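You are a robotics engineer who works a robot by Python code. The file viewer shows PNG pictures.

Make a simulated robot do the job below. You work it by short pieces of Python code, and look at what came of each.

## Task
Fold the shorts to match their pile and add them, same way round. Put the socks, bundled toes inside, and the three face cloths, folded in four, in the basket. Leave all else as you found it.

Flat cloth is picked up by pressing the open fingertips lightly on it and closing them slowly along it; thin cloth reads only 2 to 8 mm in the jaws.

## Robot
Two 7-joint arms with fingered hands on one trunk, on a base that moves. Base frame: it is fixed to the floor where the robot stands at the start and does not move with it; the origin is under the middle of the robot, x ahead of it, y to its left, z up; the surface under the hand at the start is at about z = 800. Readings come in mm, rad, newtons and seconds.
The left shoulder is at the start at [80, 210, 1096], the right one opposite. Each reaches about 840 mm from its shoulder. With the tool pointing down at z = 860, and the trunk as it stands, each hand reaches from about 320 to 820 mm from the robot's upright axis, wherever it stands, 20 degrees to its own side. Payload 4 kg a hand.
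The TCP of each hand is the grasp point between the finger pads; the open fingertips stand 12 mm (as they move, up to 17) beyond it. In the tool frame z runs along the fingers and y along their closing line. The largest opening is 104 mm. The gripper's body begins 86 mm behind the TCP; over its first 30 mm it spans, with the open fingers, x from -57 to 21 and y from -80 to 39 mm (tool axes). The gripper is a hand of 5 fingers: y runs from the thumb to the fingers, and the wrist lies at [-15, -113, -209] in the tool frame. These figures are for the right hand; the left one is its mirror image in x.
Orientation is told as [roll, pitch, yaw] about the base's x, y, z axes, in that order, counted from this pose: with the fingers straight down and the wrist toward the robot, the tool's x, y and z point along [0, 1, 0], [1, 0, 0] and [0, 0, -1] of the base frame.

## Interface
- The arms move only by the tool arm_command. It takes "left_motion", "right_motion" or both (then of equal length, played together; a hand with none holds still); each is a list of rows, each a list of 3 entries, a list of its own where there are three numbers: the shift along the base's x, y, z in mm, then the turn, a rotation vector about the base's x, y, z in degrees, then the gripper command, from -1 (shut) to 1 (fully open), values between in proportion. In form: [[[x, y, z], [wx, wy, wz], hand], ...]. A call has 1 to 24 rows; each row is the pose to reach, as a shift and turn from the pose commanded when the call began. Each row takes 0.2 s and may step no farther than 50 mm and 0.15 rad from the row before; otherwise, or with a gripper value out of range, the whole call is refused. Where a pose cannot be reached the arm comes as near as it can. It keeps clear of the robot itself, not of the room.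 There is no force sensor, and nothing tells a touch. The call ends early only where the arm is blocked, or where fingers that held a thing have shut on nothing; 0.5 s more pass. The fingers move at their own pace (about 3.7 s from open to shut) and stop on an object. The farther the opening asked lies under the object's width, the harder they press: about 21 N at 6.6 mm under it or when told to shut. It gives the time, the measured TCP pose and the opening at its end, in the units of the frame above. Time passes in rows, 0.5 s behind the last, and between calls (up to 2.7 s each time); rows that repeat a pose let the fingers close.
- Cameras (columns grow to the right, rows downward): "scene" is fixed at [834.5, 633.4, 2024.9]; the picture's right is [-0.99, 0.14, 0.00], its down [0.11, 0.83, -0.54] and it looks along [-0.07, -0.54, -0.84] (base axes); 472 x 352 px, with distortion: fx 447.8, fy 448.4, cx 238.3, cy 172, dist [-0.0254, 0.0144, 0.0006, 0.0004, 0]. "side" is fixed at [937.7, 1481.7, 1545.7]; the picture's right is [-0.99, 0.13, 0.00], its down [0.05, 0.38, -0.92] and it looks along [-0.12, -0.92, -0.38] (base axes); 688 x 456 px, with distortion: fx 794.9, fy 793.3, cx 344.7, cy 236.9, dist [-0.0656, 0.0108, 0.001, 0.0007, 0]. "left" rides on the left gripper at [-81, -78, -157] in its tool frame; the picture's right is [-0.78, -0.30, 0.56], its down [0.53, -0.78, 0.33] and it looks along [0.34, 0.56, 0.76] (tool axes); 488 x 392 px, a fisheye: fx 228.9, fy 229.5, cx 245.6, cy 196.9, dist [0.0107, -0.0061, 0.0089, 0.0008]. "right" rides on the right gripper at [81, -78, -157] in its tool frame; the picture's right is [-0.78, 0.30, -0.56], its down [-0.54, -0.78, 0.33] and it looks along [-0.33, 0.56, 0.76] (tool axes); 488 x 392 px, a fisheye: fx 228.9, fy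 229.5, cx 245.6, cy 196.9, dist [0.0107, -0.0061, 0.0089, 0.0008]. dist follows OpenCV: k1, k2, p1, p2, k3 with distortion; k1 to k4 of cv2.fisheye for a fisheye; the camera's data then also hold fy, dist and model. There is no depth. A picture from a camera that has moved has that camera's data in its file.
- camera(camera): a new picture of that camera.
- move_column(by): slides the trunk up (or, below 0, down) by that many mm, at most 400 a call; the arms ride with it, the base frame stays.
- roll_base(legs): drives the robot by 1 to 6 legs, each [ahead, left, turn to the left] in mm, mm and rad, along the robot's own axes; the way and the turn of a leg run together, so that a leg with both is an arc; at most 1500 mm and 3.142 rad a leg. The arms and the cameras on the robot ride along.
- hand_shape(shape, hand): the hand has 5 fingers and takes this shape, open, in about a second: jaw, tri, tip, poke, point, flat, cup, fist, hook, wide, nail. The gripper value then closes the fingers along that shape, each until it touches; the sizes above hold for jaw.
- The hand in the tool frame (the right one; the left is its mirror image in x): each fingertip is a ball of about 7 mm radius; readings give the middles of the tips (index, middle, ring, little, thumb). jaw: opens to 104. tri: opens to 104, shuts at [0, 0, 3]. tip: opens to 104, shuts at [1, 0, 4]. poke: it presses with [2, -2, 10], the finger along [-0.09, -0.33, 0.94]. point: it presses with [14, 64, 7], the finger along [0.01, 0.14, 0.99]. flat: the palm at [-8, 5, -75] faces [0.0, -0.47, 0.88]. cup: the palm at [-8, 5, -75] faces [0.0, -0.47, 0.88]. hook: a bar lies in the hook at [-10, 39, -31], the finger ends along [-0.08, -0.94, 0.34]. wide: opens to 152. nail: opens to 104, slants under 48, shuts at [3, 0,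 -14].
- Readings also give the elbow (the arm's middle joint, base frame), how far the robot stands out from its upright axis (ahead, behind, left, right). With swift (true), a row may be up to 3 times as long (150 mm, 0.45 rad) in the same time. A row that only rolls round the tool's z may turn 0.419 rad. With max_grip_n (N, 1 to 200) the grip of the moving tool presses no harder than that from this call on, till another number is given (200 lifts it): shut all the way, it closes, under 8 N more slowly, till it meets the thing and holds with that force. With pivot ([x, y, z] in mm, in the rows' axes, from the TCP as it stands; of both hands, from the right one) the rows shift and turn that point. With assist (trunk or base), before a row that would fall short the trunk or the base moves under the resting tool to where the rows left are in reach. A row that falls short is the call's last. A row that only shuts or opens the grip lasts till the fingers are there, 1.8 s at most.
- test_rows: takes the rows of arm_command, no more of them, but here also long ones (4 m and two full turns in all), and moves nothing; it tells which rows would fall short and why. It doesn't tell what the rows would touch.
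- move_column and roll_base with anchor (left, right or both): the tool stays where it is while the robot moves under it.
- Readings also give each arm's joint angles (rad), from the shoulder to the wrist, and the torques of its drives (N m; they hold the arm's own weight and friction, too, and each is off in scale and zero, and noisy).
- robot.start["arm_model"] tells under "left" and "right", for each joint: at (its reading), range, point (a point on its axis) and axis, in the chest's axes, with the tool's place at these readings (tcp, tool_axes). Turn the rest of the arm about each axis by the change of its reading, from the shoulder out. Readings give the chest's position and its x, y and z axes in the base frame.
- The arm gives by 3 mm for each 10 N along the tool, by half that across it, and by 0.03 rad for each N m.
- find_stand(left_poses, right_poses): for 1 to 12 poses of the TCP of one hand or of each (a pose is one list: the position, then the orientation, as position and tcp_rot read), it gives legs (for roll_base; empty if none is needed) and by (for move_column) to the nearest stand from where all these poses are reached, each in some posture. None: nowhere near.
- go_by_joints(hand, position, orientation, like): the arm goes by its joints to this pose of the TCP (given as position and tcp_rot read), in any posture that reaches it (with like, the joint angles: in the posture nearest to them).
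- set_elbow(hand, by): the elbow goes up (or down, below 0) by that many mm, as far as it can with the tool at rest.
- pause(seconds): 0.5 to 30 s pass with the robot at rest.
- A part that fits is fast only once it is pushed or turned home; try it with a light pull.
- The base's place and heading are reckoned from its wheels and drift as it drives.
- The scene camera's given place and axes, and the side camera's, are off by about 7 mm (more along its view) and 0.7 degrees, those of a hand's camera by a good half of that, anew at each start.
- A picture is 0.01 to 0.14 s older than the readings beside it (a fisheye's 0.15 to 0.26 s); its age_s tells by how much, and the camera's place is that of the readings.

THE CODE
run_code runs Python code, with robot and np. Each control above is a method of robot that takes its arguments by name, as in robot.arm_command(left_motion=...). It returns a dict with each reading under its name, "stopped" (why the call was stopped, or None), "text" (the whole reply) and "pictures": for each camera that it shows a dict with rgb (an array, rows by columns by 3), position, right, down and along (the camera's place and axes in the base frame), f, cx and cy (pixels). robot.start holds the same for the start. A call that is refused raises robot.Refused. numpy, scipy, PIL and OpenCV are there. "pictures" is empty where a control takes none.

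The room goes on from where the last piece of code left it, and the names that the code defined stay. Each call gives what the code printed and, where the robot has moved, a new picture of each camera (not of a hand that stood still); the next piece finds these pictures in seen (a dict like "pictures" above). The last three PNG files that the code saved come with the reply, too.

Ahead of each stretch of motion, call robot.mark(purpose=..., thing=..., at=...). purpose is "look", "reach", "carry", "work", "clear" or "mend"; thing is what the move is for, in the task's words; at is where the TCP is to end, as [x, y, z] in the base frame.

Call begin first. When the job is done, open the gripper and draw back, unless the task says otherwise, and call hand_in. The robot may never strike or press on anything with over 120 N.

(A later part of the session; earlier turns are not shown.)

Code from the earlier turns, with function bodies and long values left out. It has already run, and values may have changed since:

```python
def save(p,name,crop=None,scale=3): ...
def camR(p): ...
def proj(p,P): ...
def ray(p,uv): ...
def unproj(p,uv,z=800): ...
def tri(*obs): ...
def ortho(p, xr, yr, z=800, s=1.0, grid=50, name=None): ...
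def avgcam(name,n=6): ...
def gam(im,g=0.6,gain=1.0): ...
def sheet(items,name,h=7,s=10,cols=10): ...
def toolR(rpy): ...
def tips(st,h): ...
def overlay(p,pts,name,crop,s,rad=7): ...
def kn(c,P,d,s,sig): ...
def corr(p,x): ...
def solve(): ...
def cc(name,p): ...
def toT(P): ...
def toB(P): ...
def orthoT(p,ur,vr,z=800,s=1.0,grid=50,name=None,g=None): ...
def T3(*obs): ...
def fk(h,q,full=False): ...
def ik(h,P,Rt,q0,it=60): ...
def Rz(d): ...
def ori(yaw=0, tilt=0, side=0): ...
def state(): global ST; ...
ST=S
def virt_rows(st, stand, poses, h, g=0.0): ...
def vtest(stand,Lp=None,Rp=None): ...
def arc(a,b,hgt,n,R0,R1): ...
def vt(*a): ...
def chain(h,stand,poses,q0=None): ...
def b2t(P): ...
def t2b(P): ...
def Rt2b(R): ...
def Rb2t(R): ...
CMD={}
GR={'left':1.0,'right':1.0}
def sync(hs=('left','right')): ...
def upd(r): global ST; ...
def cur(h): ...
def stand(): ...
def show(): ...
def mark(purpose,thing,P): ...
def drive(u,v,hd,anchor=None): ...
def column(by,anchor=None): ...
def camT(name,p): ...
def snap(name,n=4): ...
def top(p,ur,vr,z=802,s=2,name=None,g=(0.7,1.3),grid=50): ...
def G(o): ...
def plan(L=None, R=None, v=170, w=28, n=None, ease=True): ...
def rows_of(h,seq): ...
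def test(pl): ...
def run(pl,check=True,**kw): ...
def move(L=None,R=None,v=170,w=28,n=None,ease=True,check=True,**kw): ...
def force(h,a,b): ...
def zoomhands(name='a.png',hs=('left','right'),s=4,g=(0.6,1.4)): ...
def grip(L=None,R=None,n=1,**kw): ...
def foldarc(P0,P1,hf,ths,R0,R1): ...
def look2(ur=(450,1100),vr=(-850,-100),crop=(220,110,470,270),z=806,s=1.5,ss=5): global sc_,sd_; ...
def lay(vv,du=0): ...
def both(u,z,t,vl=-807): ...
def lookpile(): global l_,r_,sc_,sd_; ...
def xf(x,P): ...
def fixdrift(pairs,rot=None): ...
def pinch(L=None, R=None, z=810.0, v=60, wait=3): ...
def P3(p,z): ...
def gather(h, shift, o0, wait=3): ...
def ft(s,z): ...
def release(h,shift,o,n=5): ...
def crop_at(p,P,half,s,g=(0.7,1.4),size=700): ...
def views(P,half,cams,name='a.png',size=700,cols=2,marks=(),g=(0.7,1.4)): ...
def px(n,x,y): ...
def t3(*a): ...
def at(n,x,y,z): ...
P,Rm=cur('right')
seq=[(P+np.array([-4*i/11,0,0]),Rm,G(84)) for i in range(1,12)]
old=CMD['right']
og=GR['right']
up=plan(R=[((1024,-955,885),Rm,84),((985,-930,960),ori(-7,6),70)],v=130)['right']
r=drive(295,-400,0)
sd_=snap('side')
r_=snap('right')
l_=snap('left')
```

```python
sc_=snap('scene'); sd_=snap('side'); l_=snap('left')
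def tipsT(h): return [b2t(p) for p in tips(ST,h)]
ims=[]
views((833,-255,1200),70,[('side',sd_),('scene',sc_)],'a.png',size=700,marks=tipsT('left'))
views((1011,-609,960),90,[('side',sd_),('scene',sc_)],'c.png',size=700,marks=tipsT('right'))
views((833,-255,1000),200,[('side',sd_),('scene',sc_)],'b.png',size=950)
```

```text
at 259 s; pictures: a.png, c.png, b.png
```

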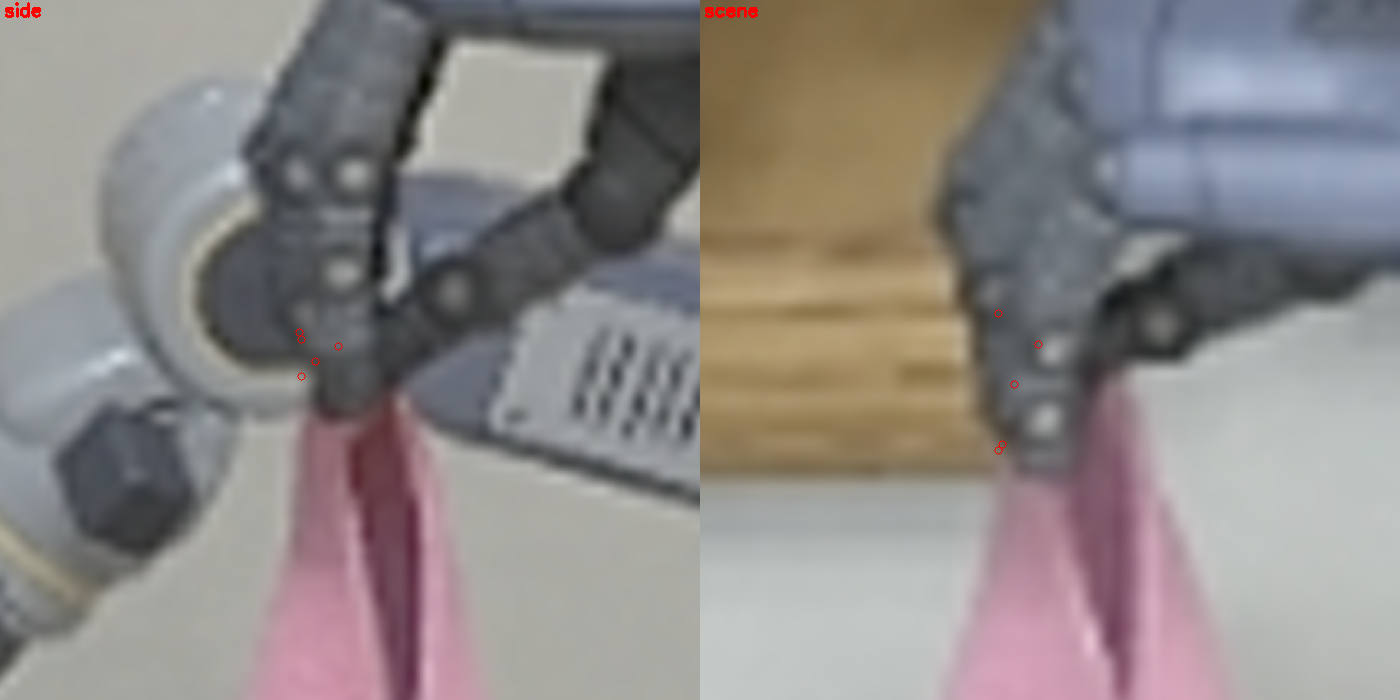

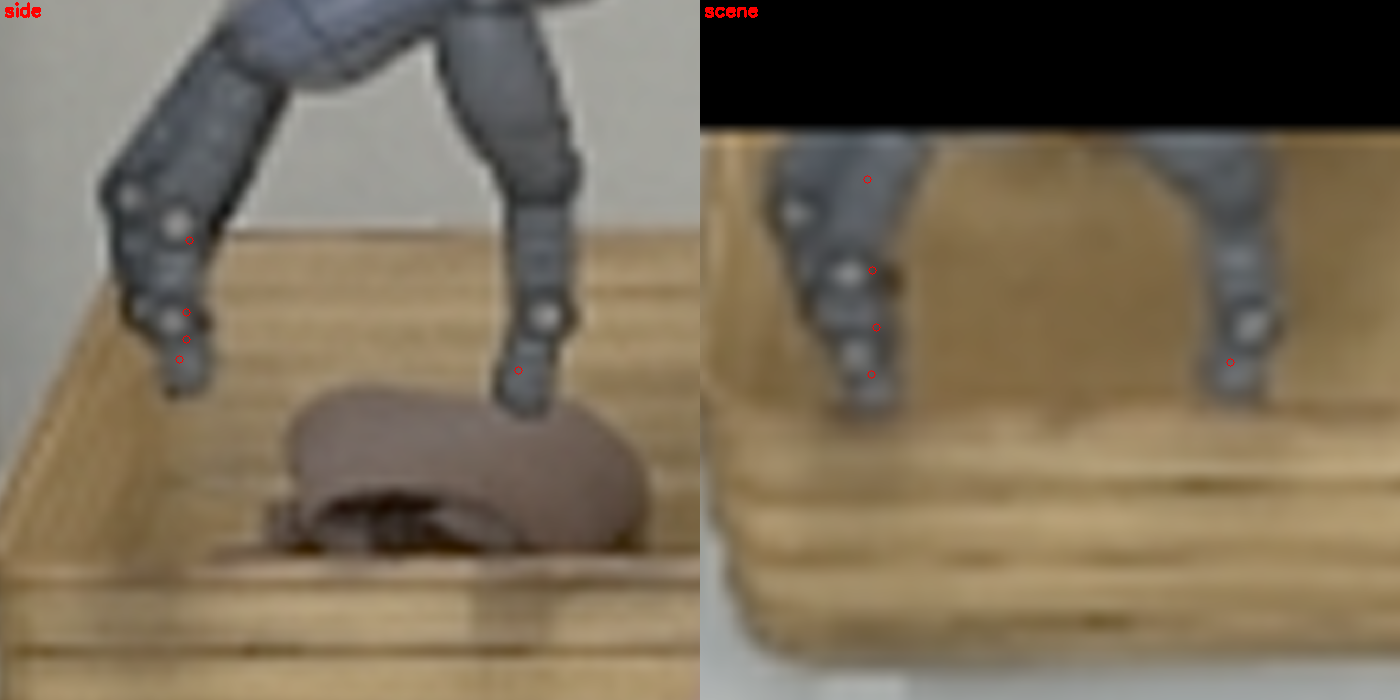

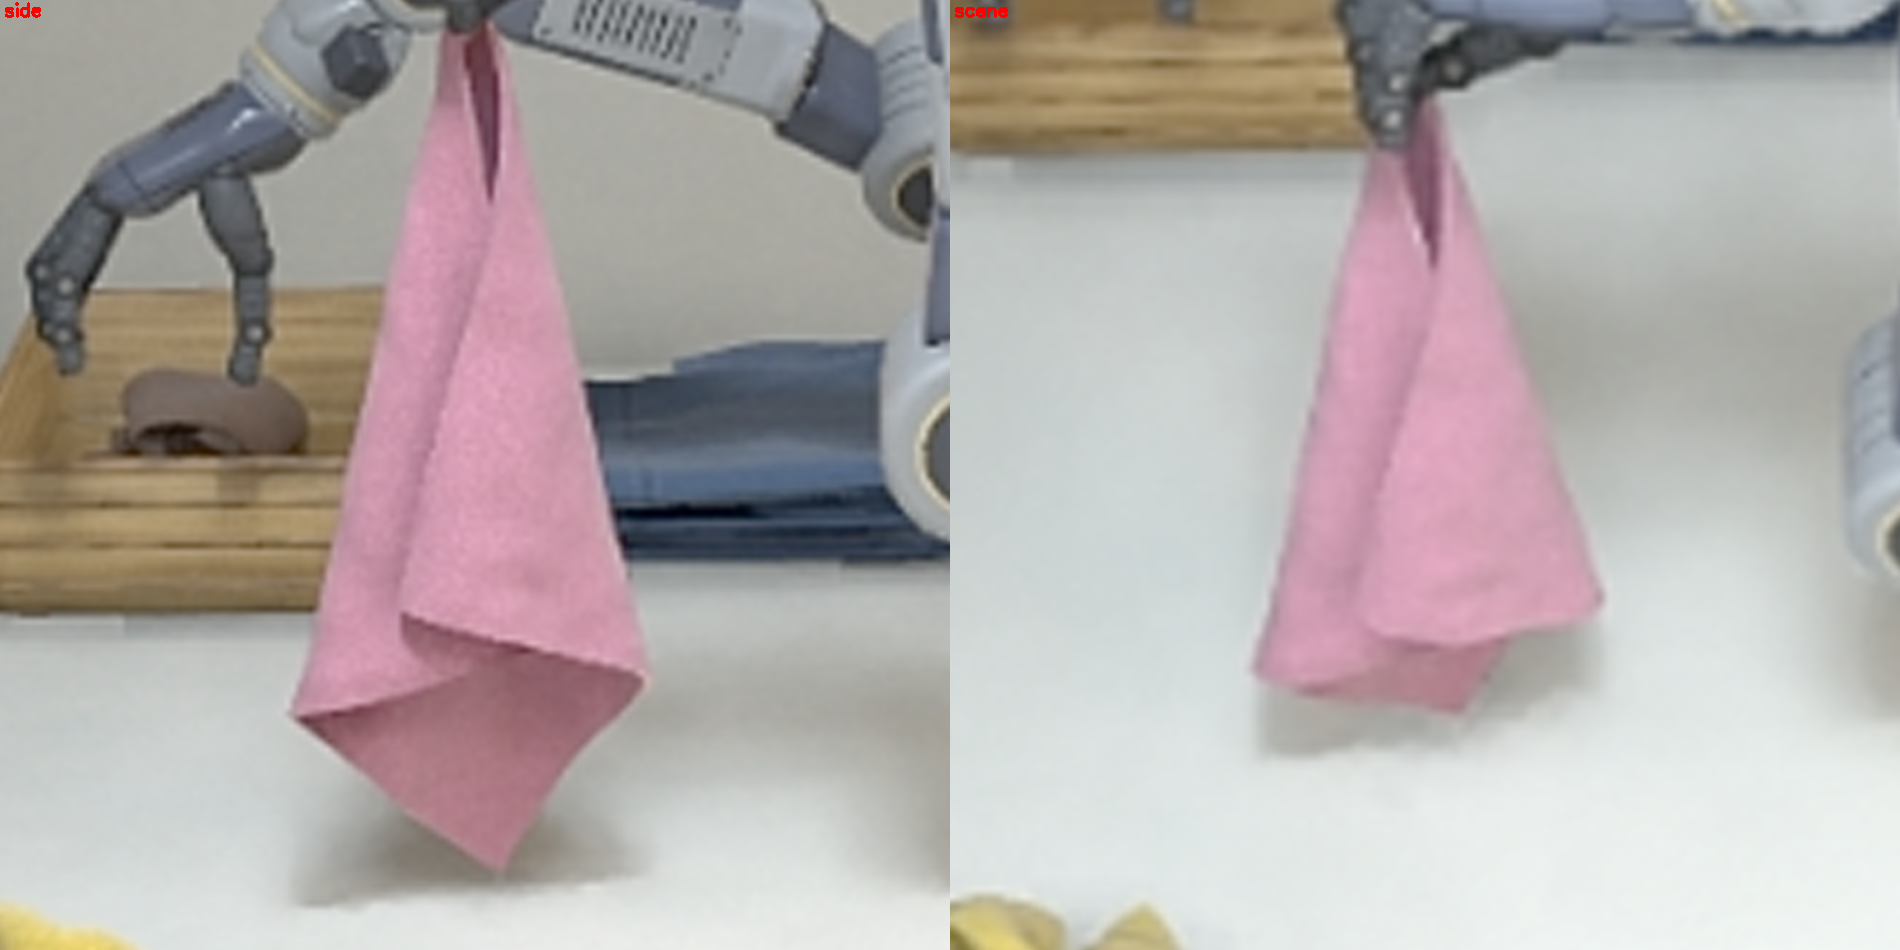

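```python
fixdrift([((1060,5),(1047,12)),((980,213),(964,220)),((1011,-609),(1011,-604)),((833,-255),(826,-253))]); sync(); show()
print('A',t3(('side',402,613),('scene',1358,625)))
print('fold robot side',t3(('side',648,680),('scene',1603,603)))
print('fold wall side',t3(('side',291,713),('scene',1255,675)))
print('bottom',t3(('side',499,875),('scene',1460,714)))
R_=cur('left')[1]; print('left yaw',np.degrees(np.arctan2(R_[1,1],R_[0,1])))
```

```text
drift [-1.87 17.74  1.84] res 1.6449915453524682
left tcp [ 826.4 -252.8 1200.1] err [0. 0. 0.] open 0.0 elbow [ 616. -232. 1035.] q [-0.13  1.06  0.15  1.97  0.13 -1.91 -0.16] tq [ 1.29 11.73 -0.64  1.11  0.17  1.29  0.31]
right tcp [1011.  -602.8  960.5] err [0. 0. 0.] open 71.6 elbow [ 613. -725. 1047.] q [ 0.38  1.08 -0.74  1.04  0.52 -1.17  0.22] tq [ 0.15 15.08  2.83  4.41 -0.14  1.1   0.08]
stand [ 292.5 -417.     1.1 1200.3] t 248.4
A (array([ 862.3, -216.3,  951.9]), [0.1, 0.1])
fold robot side (array([ 761.2, -272.7,  902.9]), [0.4, 0.4])
fold wall side (array([ 911.3, -232. ,  902.4]), [0.3, 0.3])
bottom (array([ 828.6, -292.8,  804.8]), [0.0, 0.0])
left yaw -13.25389768487477
at 259 s; pictures: none, as the robot has not moved
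```

```python
pl=plan(L=[((790,-265,1240),ori(-55,27)),((740,-290,1260),ori(-108,25))],R=[((900,-540,1010),ori(5,4,40),56),((800,-455,1015),ori(8,0,75),44)],v=150,w=26)
print(len(pl['left']),test(pl))
for h in pl:
    c=chain(h,stand(),[(p,R) for p,R,g in pl[h]])
    for q,e,a,pts in c[::4]+[c[-1]]: print(h,q.round(2),round(e,1),'elbow',pts[3].round(),'wrist',pts[5].round())
```

```text
20 every row is in reach
left [-0.11  1.07  0.18  1.95  0.19 -1.92 -0.2 ] 0.0 elbow [ 618. -231. 1039.] wrist [ 638. -185. 1335.]
left [ 0.1   1.16  0.14  1.81  0.7  -1.98 -0.24] 0.0 elbow [ 631. -174. 1063.] wrist [ 656. -131. 1359.]
left [ 0.25  1.24  0.06  1.61  1.13 -1.98 -0.33] 0.2 elbow [ 633. -131. 1084.] wrist [ 693.  -94. 1376.]
left [ 0.35  1.32 -0.07  1.38  1.5  -1.98 -0.48] 0.0 elbow [ 632. -100. 1109.] wrist [ 739.  -82. 1389.]
left [ 0.43  1.45 -0.33  1.16  1.88 -1.98 -0.69] 0.0 elbow [ 629.  -71. 1145.] wrist [ 788.  -95. 1399.]
left [ 0.47  1.54 -0.55  1.05  2.13 -1.98 -0.84] 0.1 elbow [ 625.  -54. 1175.] wrist [ 813. -112. 1401.]
right [ 0.38  1.08 -0.72  1.05  0.55 -1.17  0.22] 0.3 elbow [ 610. -727. 1046.] wrist [ 872. -635. 1161.]
right [ 0.47  0.95 -0.6   1.29  0.77 -1.29  0.27] 0.0 elbow [ 580. -737. 1013.] wrist [ 825. -672. 1174.]
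right [ 0.52  0.78 -0.5   1.45  0.97 -1.32  0.33] 0.0 elbow [ 544. -728.  976.] wrist [ 787. -696. 1150.]
right [ 0.53  0.62 -0.45  1.56  1.1  -1.31  0.38] 0.5 elbow [ 510. -710.  947.] wrist [ 756. -696. 1119.]
right [ 0.51  0.45 -0.42  1.64  1.23 -1.26  0.4 ] 0.5 elbow [ 472. -686.  923.] wrist [ 729. -685. 1080.]
right [ 0.49  0.36 -0.41  1.66  1.31 -1.22  0.39] 0.1 elbow [ 451. -673.  914.] wrist [ 716. -675. 1055.]
at 259 s; pictures: scene, side
```

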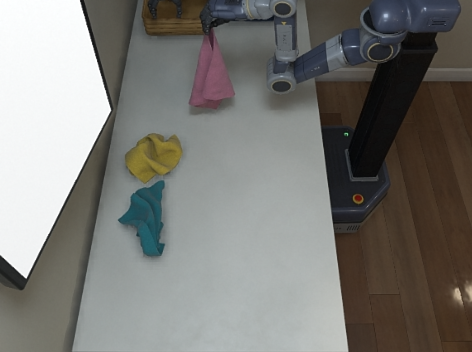

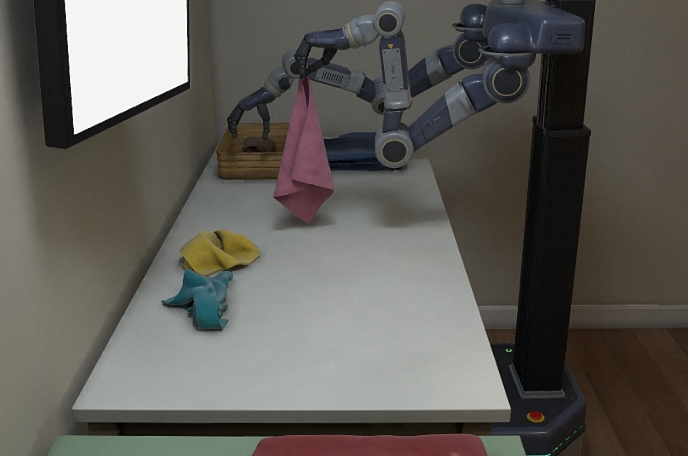

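```python
mark('reach','pink face cloth',(800,-440,1003))
move(L=[((790,-262,1235),ori(-55,28)),((745,-280,1248),ori(-108,28))],R=[((900,-535,1005),ori(5,4,40),56),((803,-445,1003),ori(8,0,75),44)],v=150,w=26); show()
def wait_still(cam='side',n=6):
    a=robot.camera(camera=cam)
    return a
sc_=snap('scene'); sd_=snap('side'); r_=snap('right'); l_=snap('left')
views((770,-320,1020),170,[('side',sd_),('scene',sc_),('right',r_),('left',l_)],'a.png',size=850)
```

```text
left tcp [ 744.9 -280.3 1248.6] err [-0.1 -0.3  0.6] open 0.0 elbow [ 627.  -60. 1151.] q [ 0.45  1.47 -0.45  1.06  2.08 -2.01 -0.83] tq [ 1.29 13.48  2.73  1.76  0.86  0.79  0.31]
right tcp [ 804.  -445.6 1002.3] err [ 1.  -0.6 -0.7] open 45.2 elbow [ 446. -667.  912.] q [ 0.48  0.34 -0.42  1.65  1.31 -1.19  0.35] tq [0.29 7.83 0.79 5.42 1.17 0.8  0.02]
stand [ 292.5 -417.1    1.1 1200.5] t 264.5
at 267 s; pictures: scene, right, left, side, a.png
```

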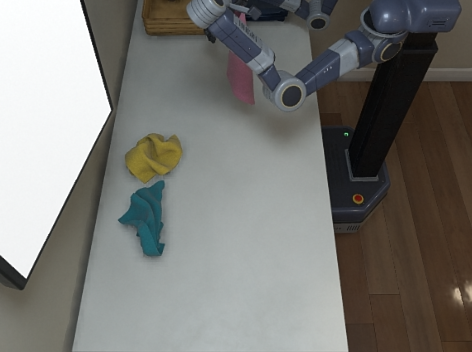

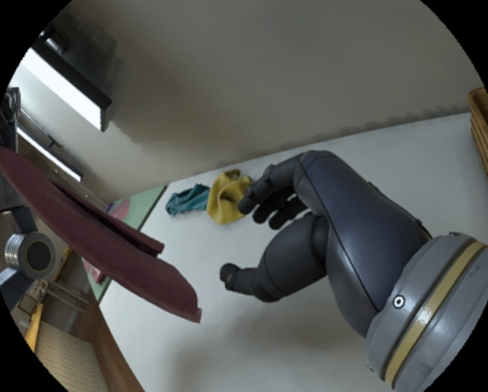

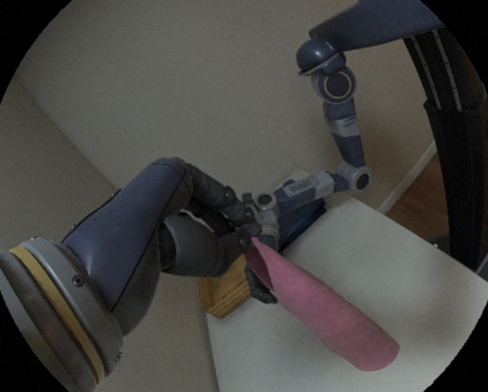

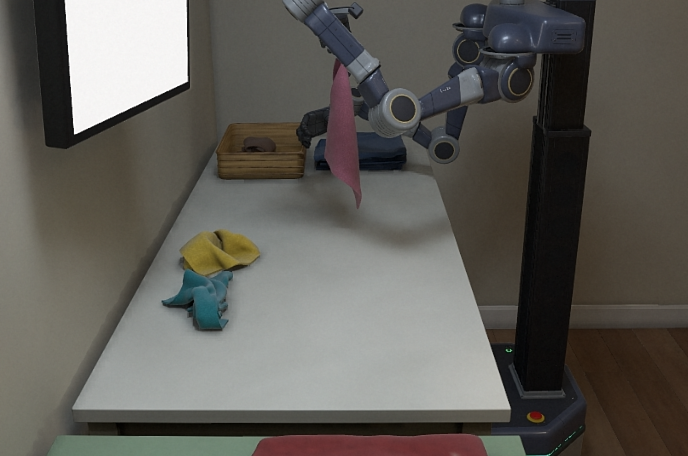

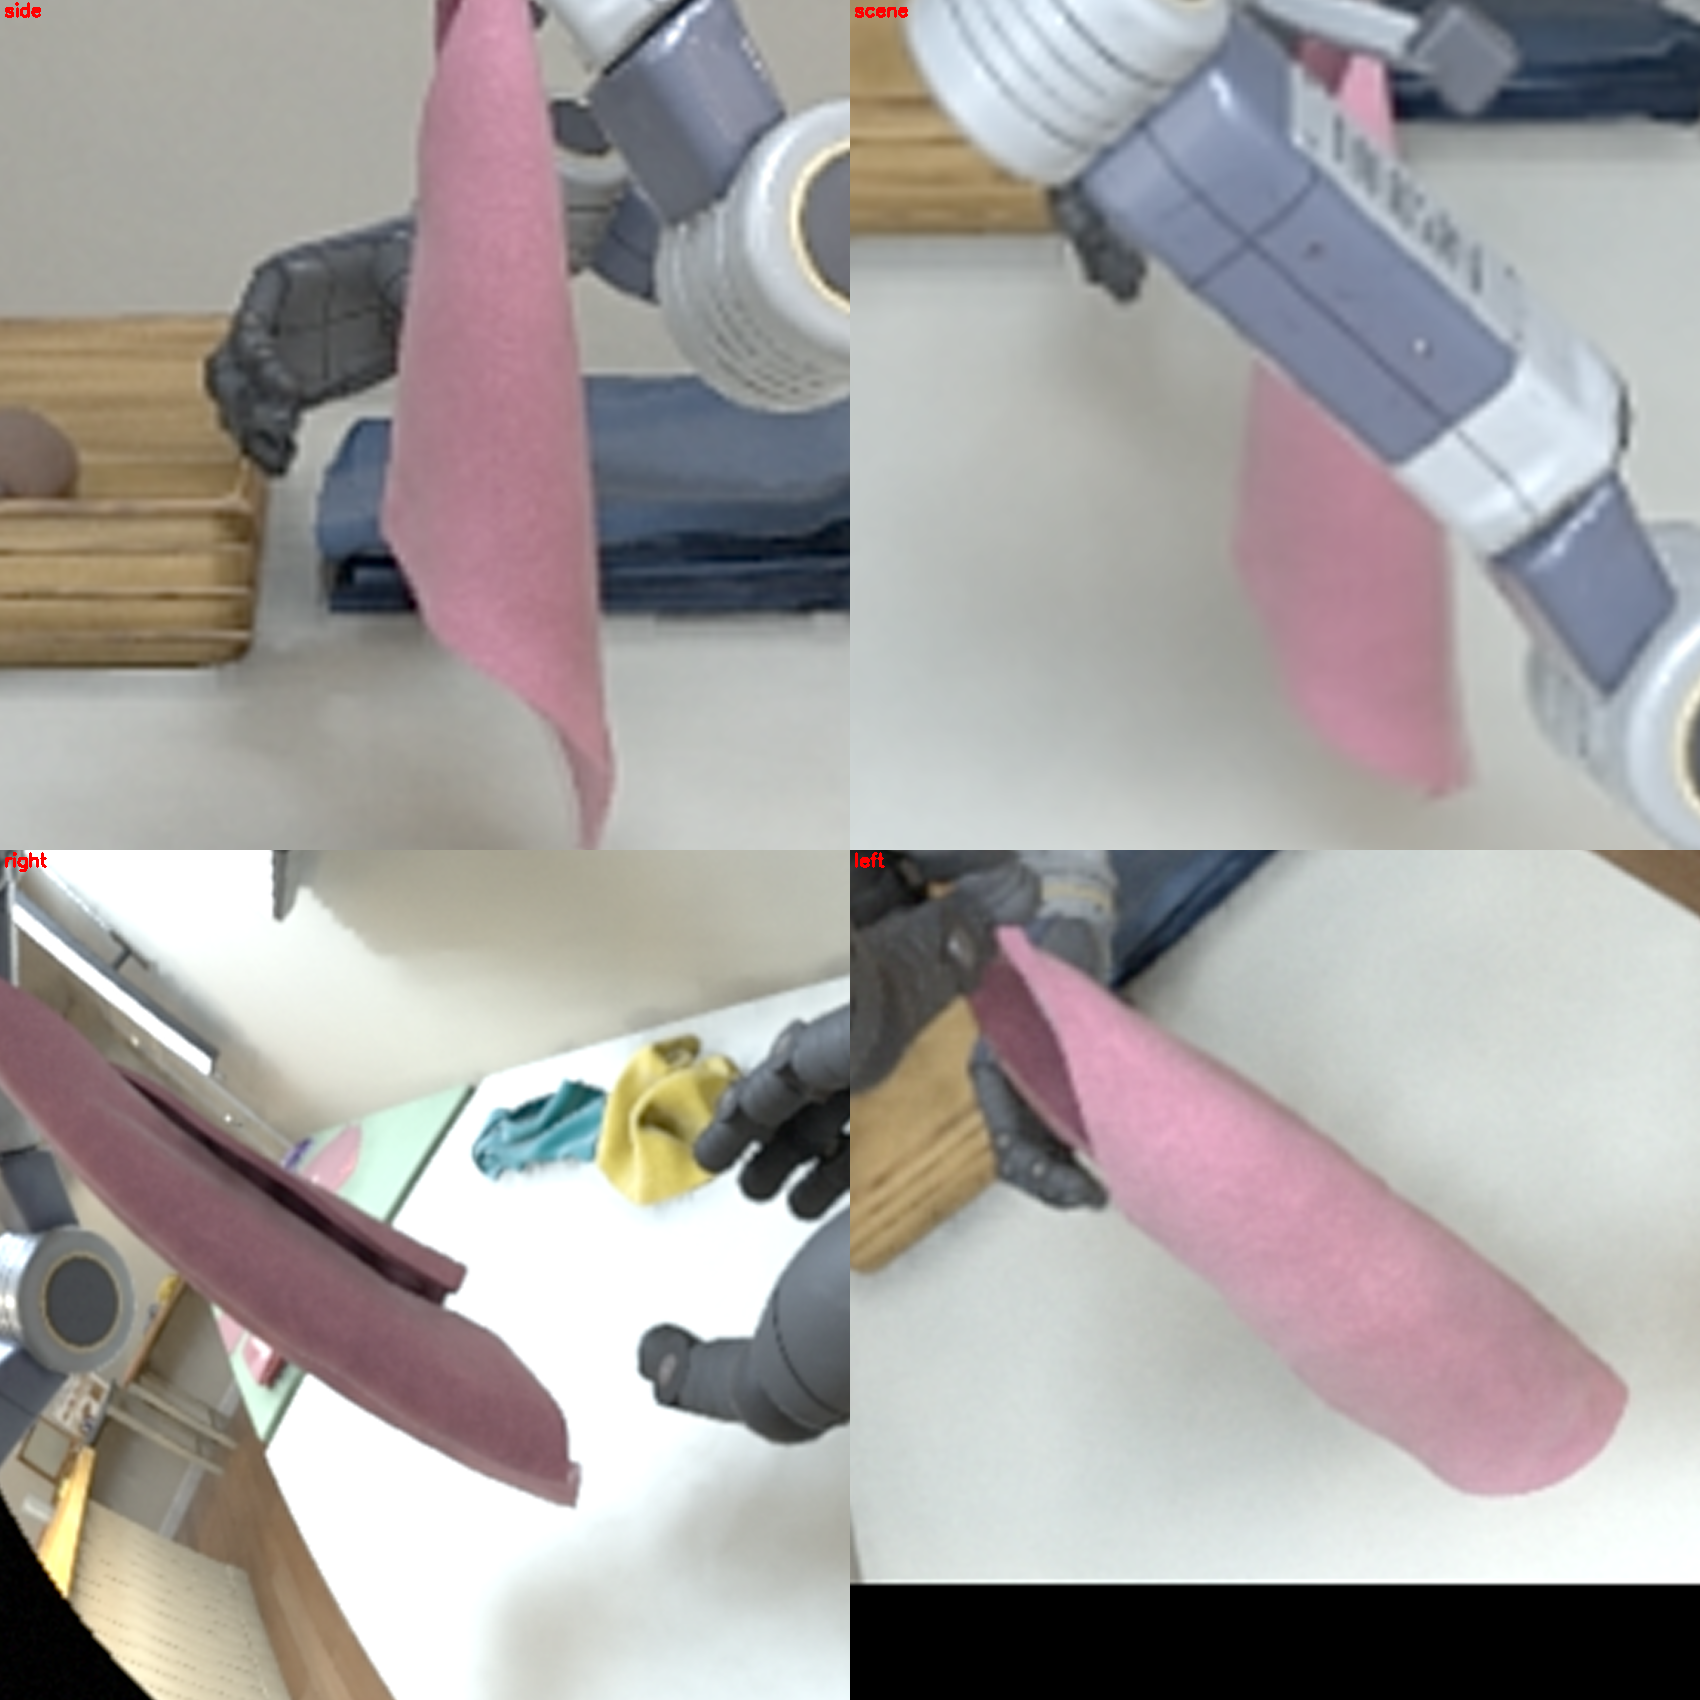

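```python
a=snap('right',1); sc_=snap('scene'); sd_=snap('side'); r_=snap('right'); l_=snap('left')
print(np.abs(a['rgbf']-r_['rgbf']).mean())
A0=np.array([778,-318,1000.])
views(A0,70,[('side',sd_),('scene',sc_),('right',r_),('left',l_)],'a.png',size=850,marks=[A0,A0+[0,20,0],A0+[0,40,0]],g=(0.6,1.4))
```

```text
12.09277550671908
at 267 s; pictures: a.png
```

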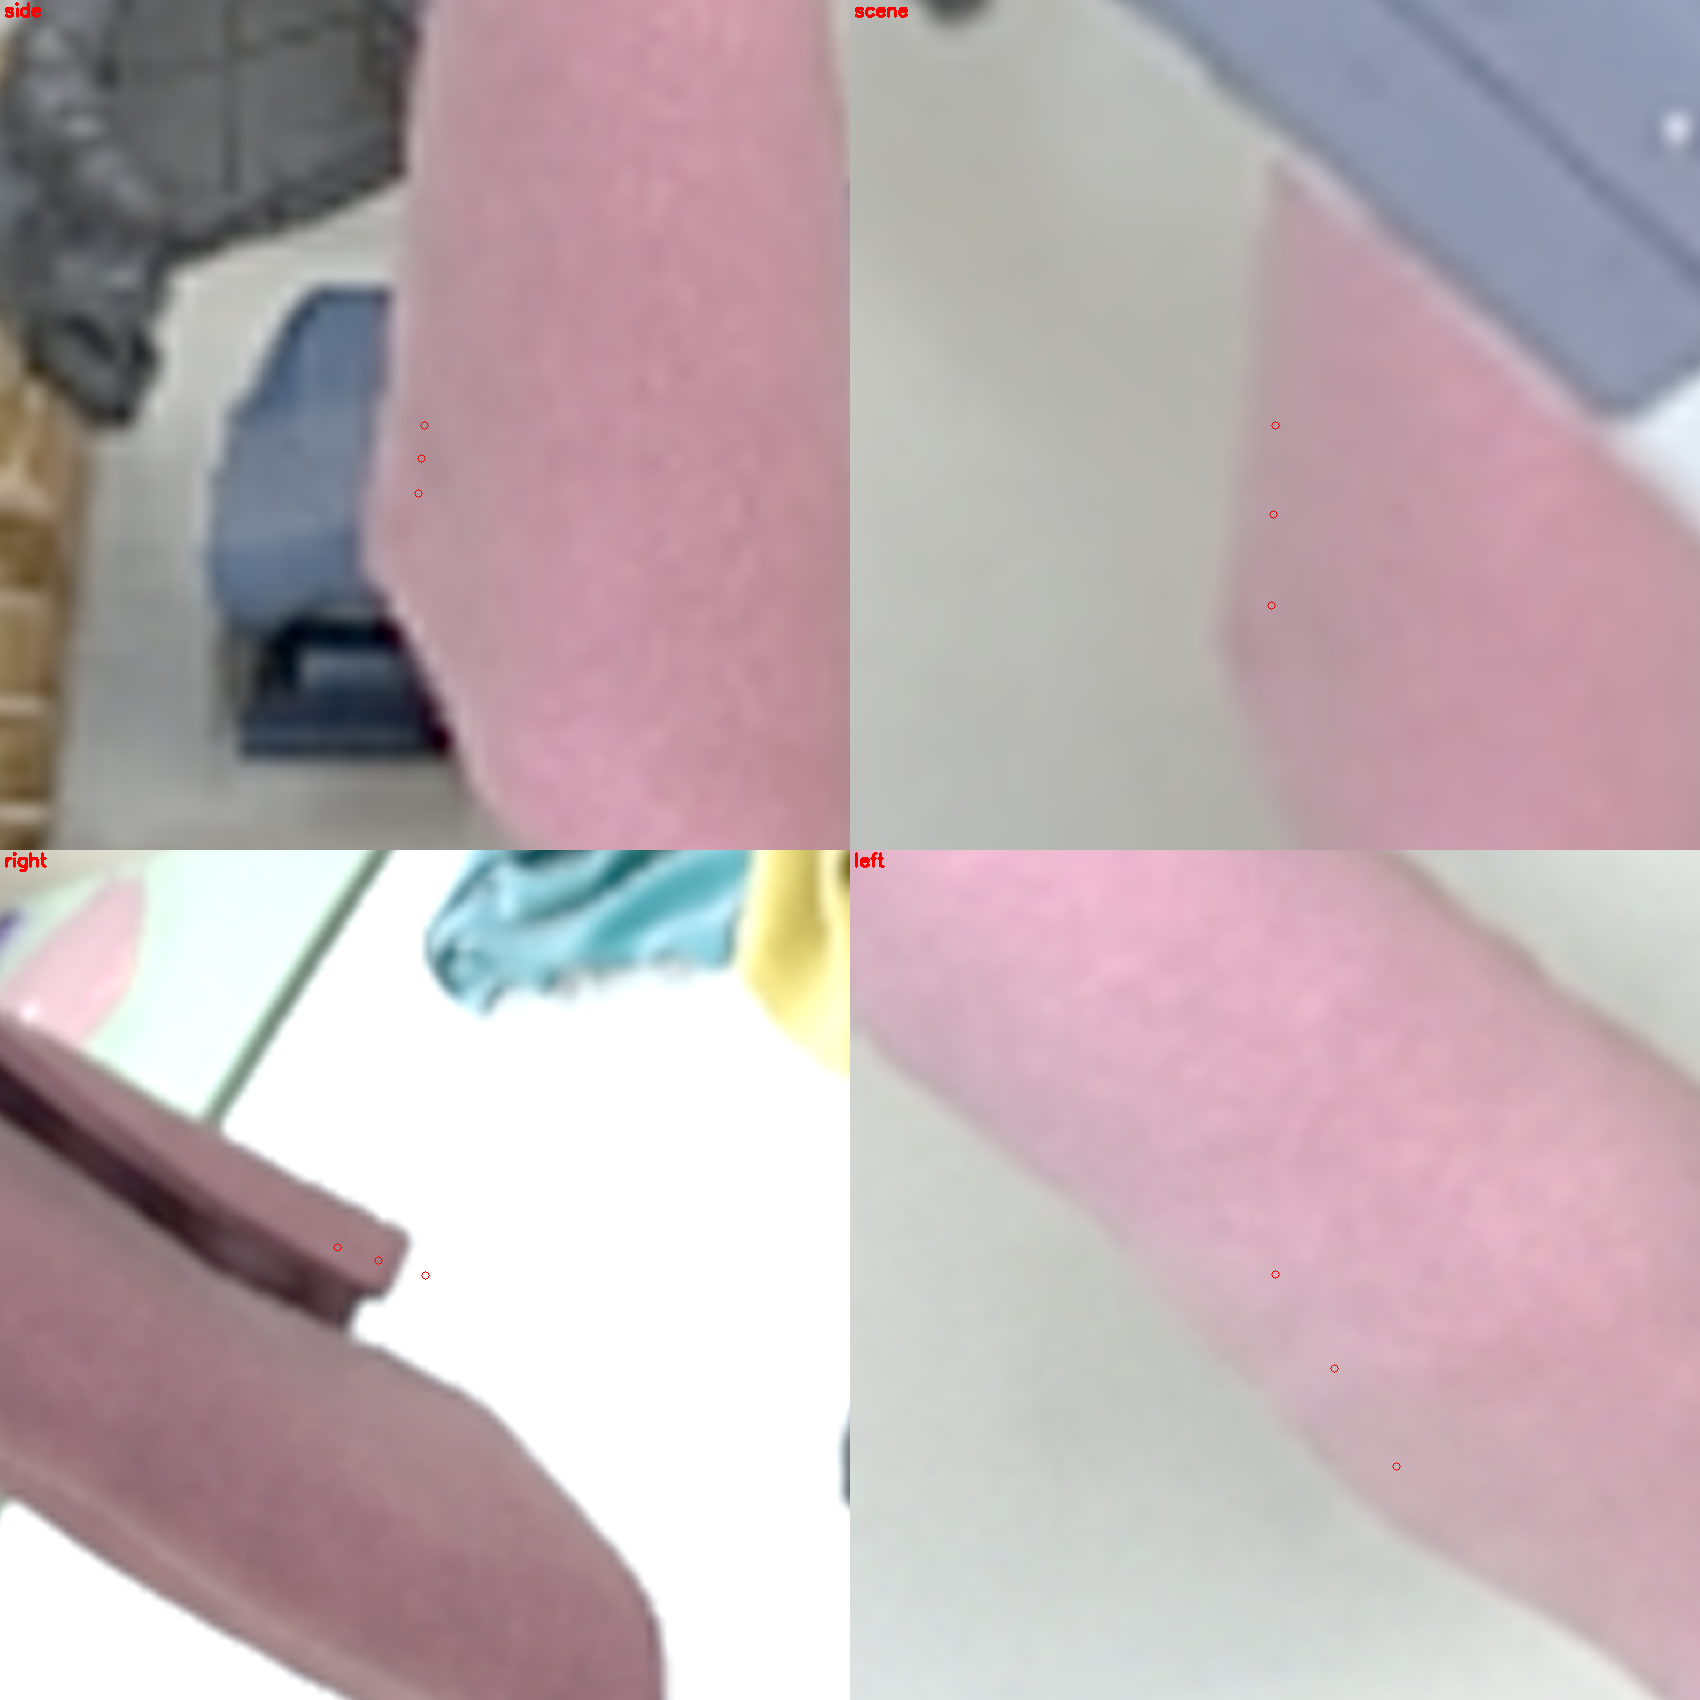

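```python
print('bulge',t3(('side',365,565),('scene',1222,650),('left',1395,1525),('right',408,1245)))
for z in (990,995,1000,1005): 
    A=at('right',378,1296,z); print(z,A,np.linalg.norm(A-cur('left')[0]))
print('cam',r_['position'])
for z in (975,965,955): print('inner edge',z,at('right',352,1333,z),at('right',480,1405,z),at('right',650,1610,z))
print([p.round() for p in tipsT('right')])
top(r_,(700,860),(-460,-220),z=1000,s=5,name='a.png',grid=20)
```

```text
bulge (array([ 786. , -277. ,  988.5]), [0.8, 2.0, 1.9, 0.6])
990 [ 774.3 -281.6  990. ] 259.66333973050547
995 [ 773.2 -293.5  995. ] 254.92447901290276
1000 [ 772.1 -305.3 1000. ] 250.75585735930457
1005 [ 771.  -317.2 1005. ] 247.20202264544662
cam [ 746.36 -582.83 1116.9 ]
inner edge 975 [ 768.5 -243.6  975. ] [ 765.3 -308.1  975. ] [ 747.5 -380.1  975. ]
inner edge 965 [ 770.1 -219.7  965. ] [ 766.7 -288.7  965. ] [ 747.6 -365.8  965. ]
inner edge 955 [ 771.7 -195.8  955. ] [ 768.  -269.4  955. ] [ 747.6 -351.5  955. ]
[array([ 832., -436., 1007.]), array([ 832., -440.,  991.]), array([ 835., -447.,  976.]), array([ 839., -464.,  964.]), array([ 773., -447., 1002.])]
at 267 s; pictures: a.png
```

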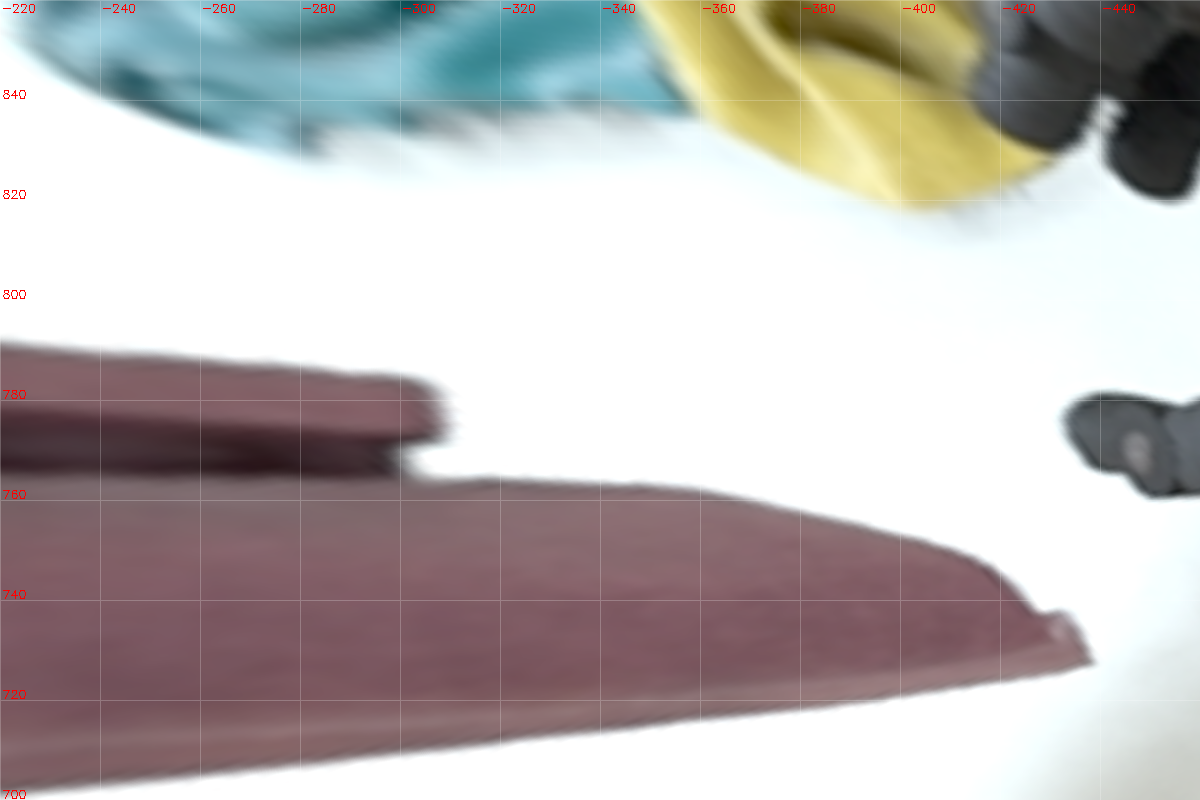

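```python
def from_thumb(T,Rm,o): return np.array(T,float)-Rm@np.array([0,-(o/2+8),3.])
Rg=ori(20,0,75)
mark('reach','pink face cloth',from_thumb((767,-283,1012),Rg,32))
move(R=[(from_thumb((775,-375,1012),ori(17,0,75),34),ori(17,0,75),34),(from_thumb((761,-328,1012),Rg,32),Rg,32),(from_thumb((760,-303,1012),Rg,32),Rg,32),(from_thumb((767,-283,1012),Rg,32),Rg,32)],v=70); show()
print([p.round() for p in tipsT('right')])
sc_=snap('scene'); sd_=snap('side'); r_=snap('right'); l_=snap('left')
views((778,-295,1005),80,[('side',sd_),('scene',sc_),('right',r_),('left',l_)],'a.png',size=800,marks=tipsT('right'),g=(0.6,1.3))
```

```text
left tcp [ 744.9 -279.7 1248.5] err [-0.1  0.3  0.5] open 0.0 elbow [ 627.  -60. 1151.] q [ 0.45  1.46 -0.45  1.07  2.08 -2.01 -0.83] tq [ 1.37 13.86  2.79  1.88  0.87  0.8   0.29]
right tcp [ 791.2 -277.1 1012.5] err [ 0.7  0.4 -0.3] open 33.7 elbow [ 512. -647.  934.] q [ 0.12  0.53 -0.56  1.47  1.28 -0.93  0.48] tq [0.94 9.19 1.58 6.06 0.83 0.95 0.09]
stand [ 292.5 -417.1    1.1 1200.8] t 270.6
[array([ 812., -264., 1016.]), array([ 812., -268., 1000.]), array([ 816., -276.,  987.]), array([ 823., -290.,  974.]), array([ 768., -283., 1012.])]
at 273 s; pictures: scene, right, side, a.png
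```

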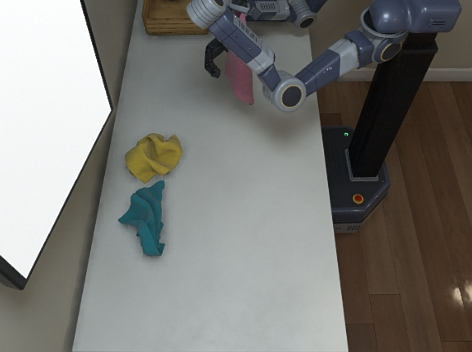

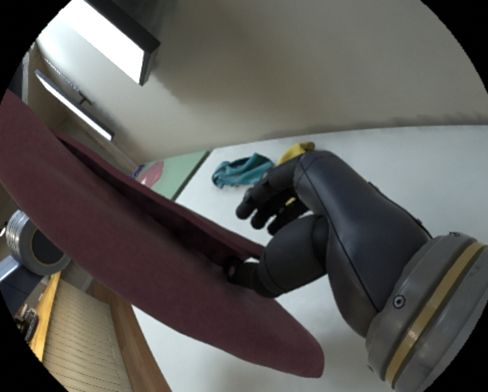

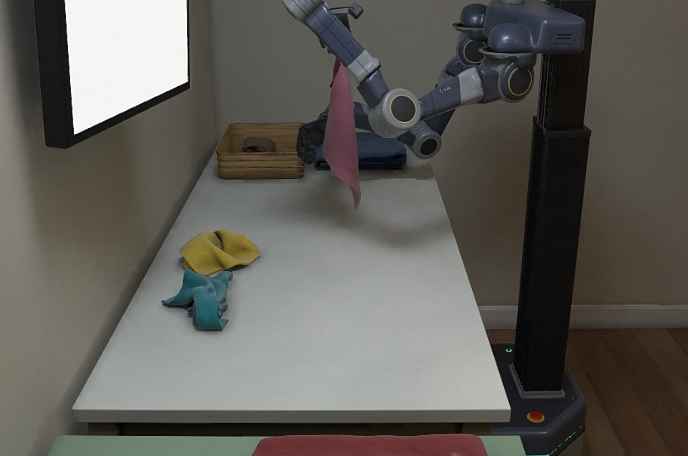

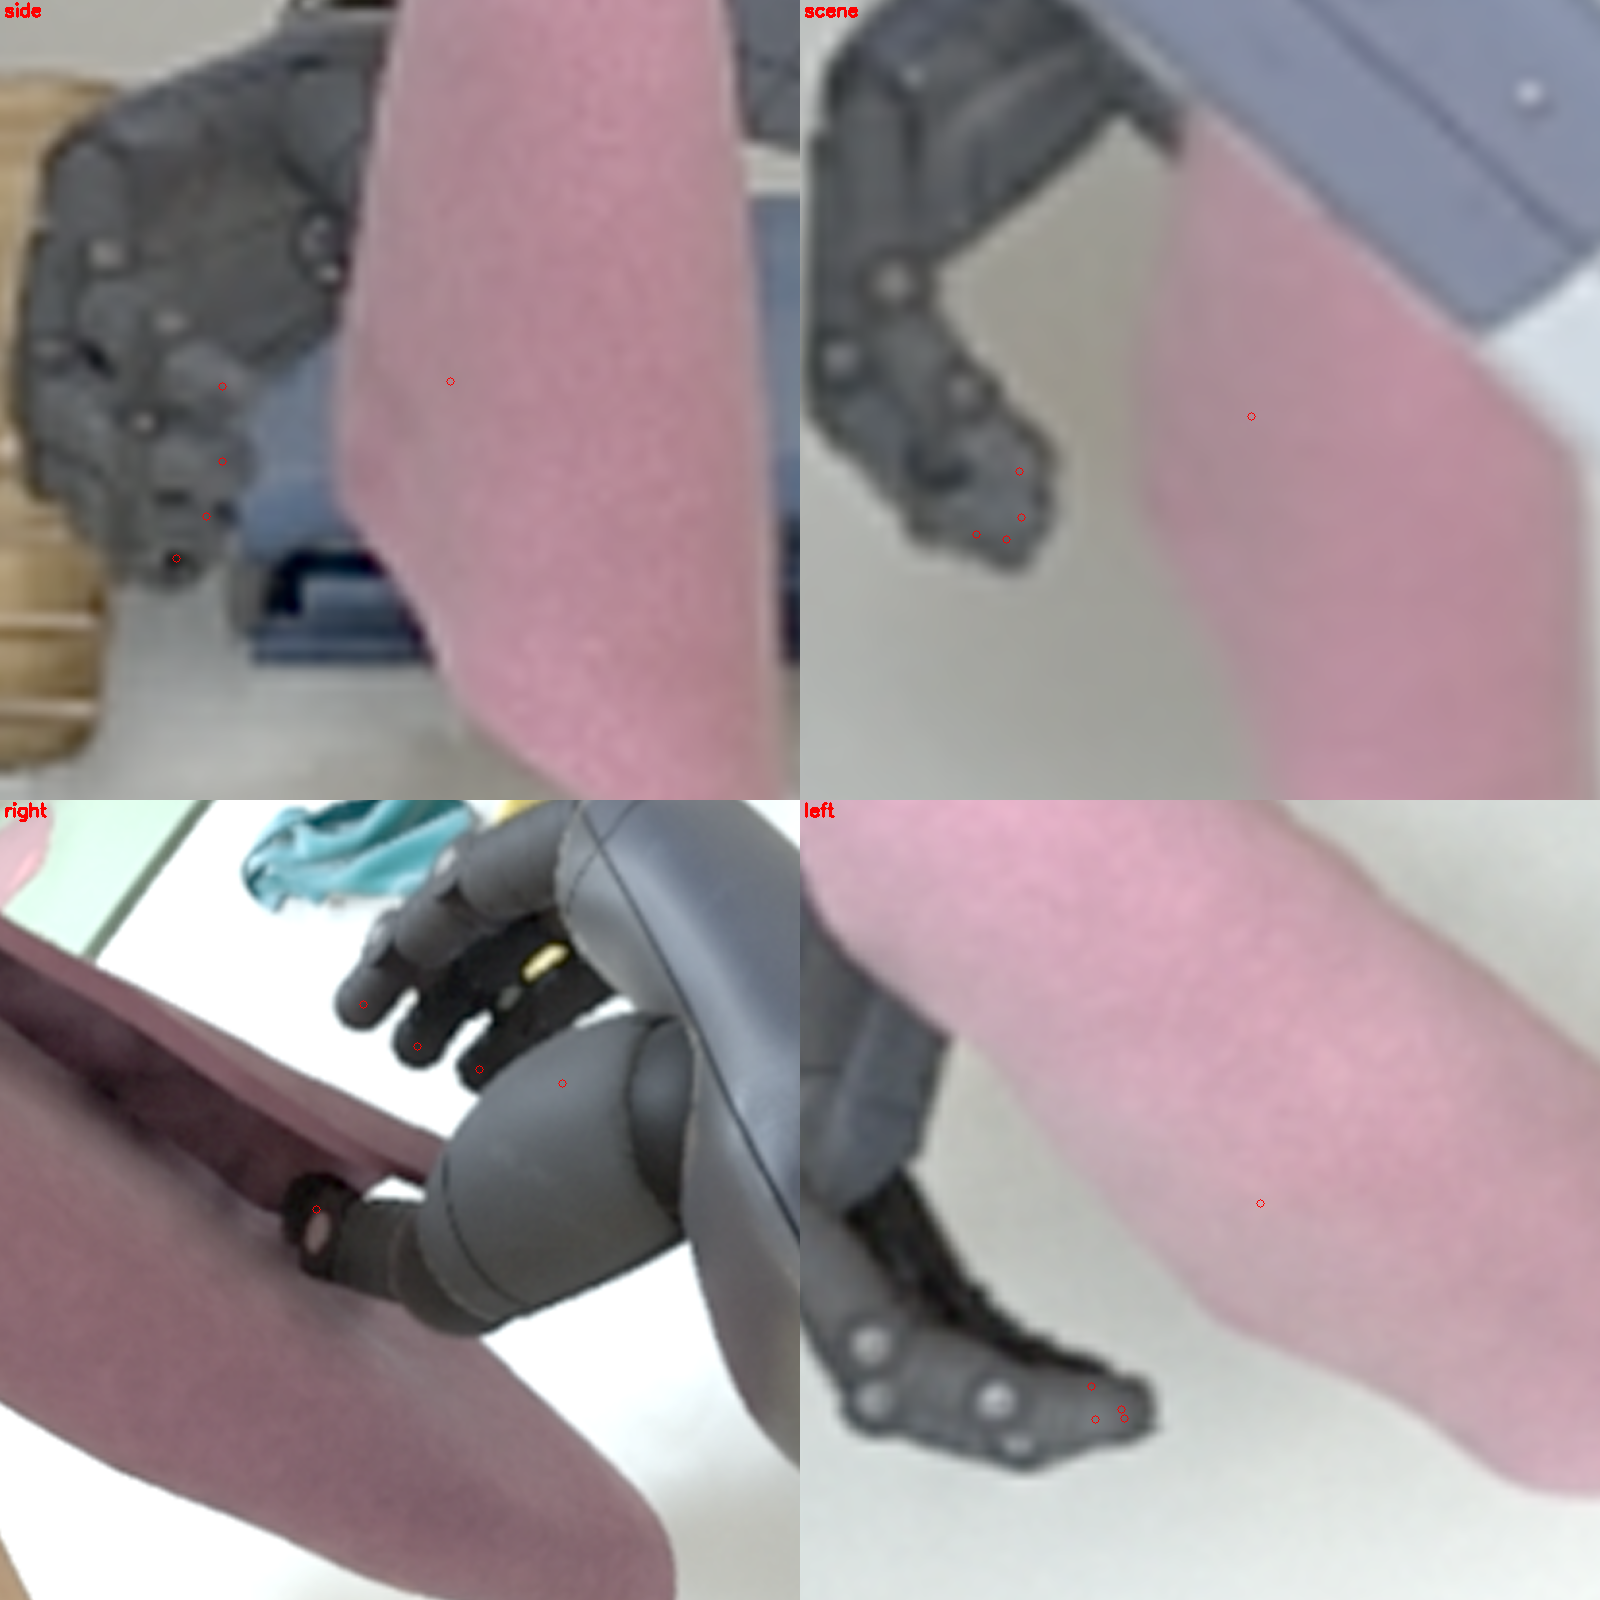

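```python
mark('reach','pink face cloth',cur('right')[0]+[-5,-7,-2])
run({'right':gather('right',(-5,-7,-2),32,wait=2)},check=False); show()
sc_=snap('scene'); sd_=snap('side'); r_=snap('right'); l_=snap('left')
views((778,-295,1005),80,[('side',sd_),('scene',sc_),('right',r_),('left',l_)],'a.png',size=700,g=(0.6,1.3))
```

```text
left tcp [ 744.8 -279.8 1248.5] err [-0.2  0.2  0.5] open 0.0 elbow [ 627.  -60. 1151.] q [ 0.45  1.47 -0.45  1.07  2.08 -2.01 -0.83] tq [ 1.46 13.88  2.9   1.97  0.83  0.79  0.32]
right tcp [ 785.5 -284.3 1010.2] err [-0.   0.3 -0.6] open 0.0 elbow [ 504. -650.  930.] q [ 0.14  0.51 -0.56  1.5   1.28 -0.94  0.47] tq [ 0.34  8.99  1.59  5.67  0.89  0.92 -0.03]
stand [ 292.5 -417.1    1.1 1200.8] t 275.7
at 277 s; pictures: scene, right, side, a.png
```

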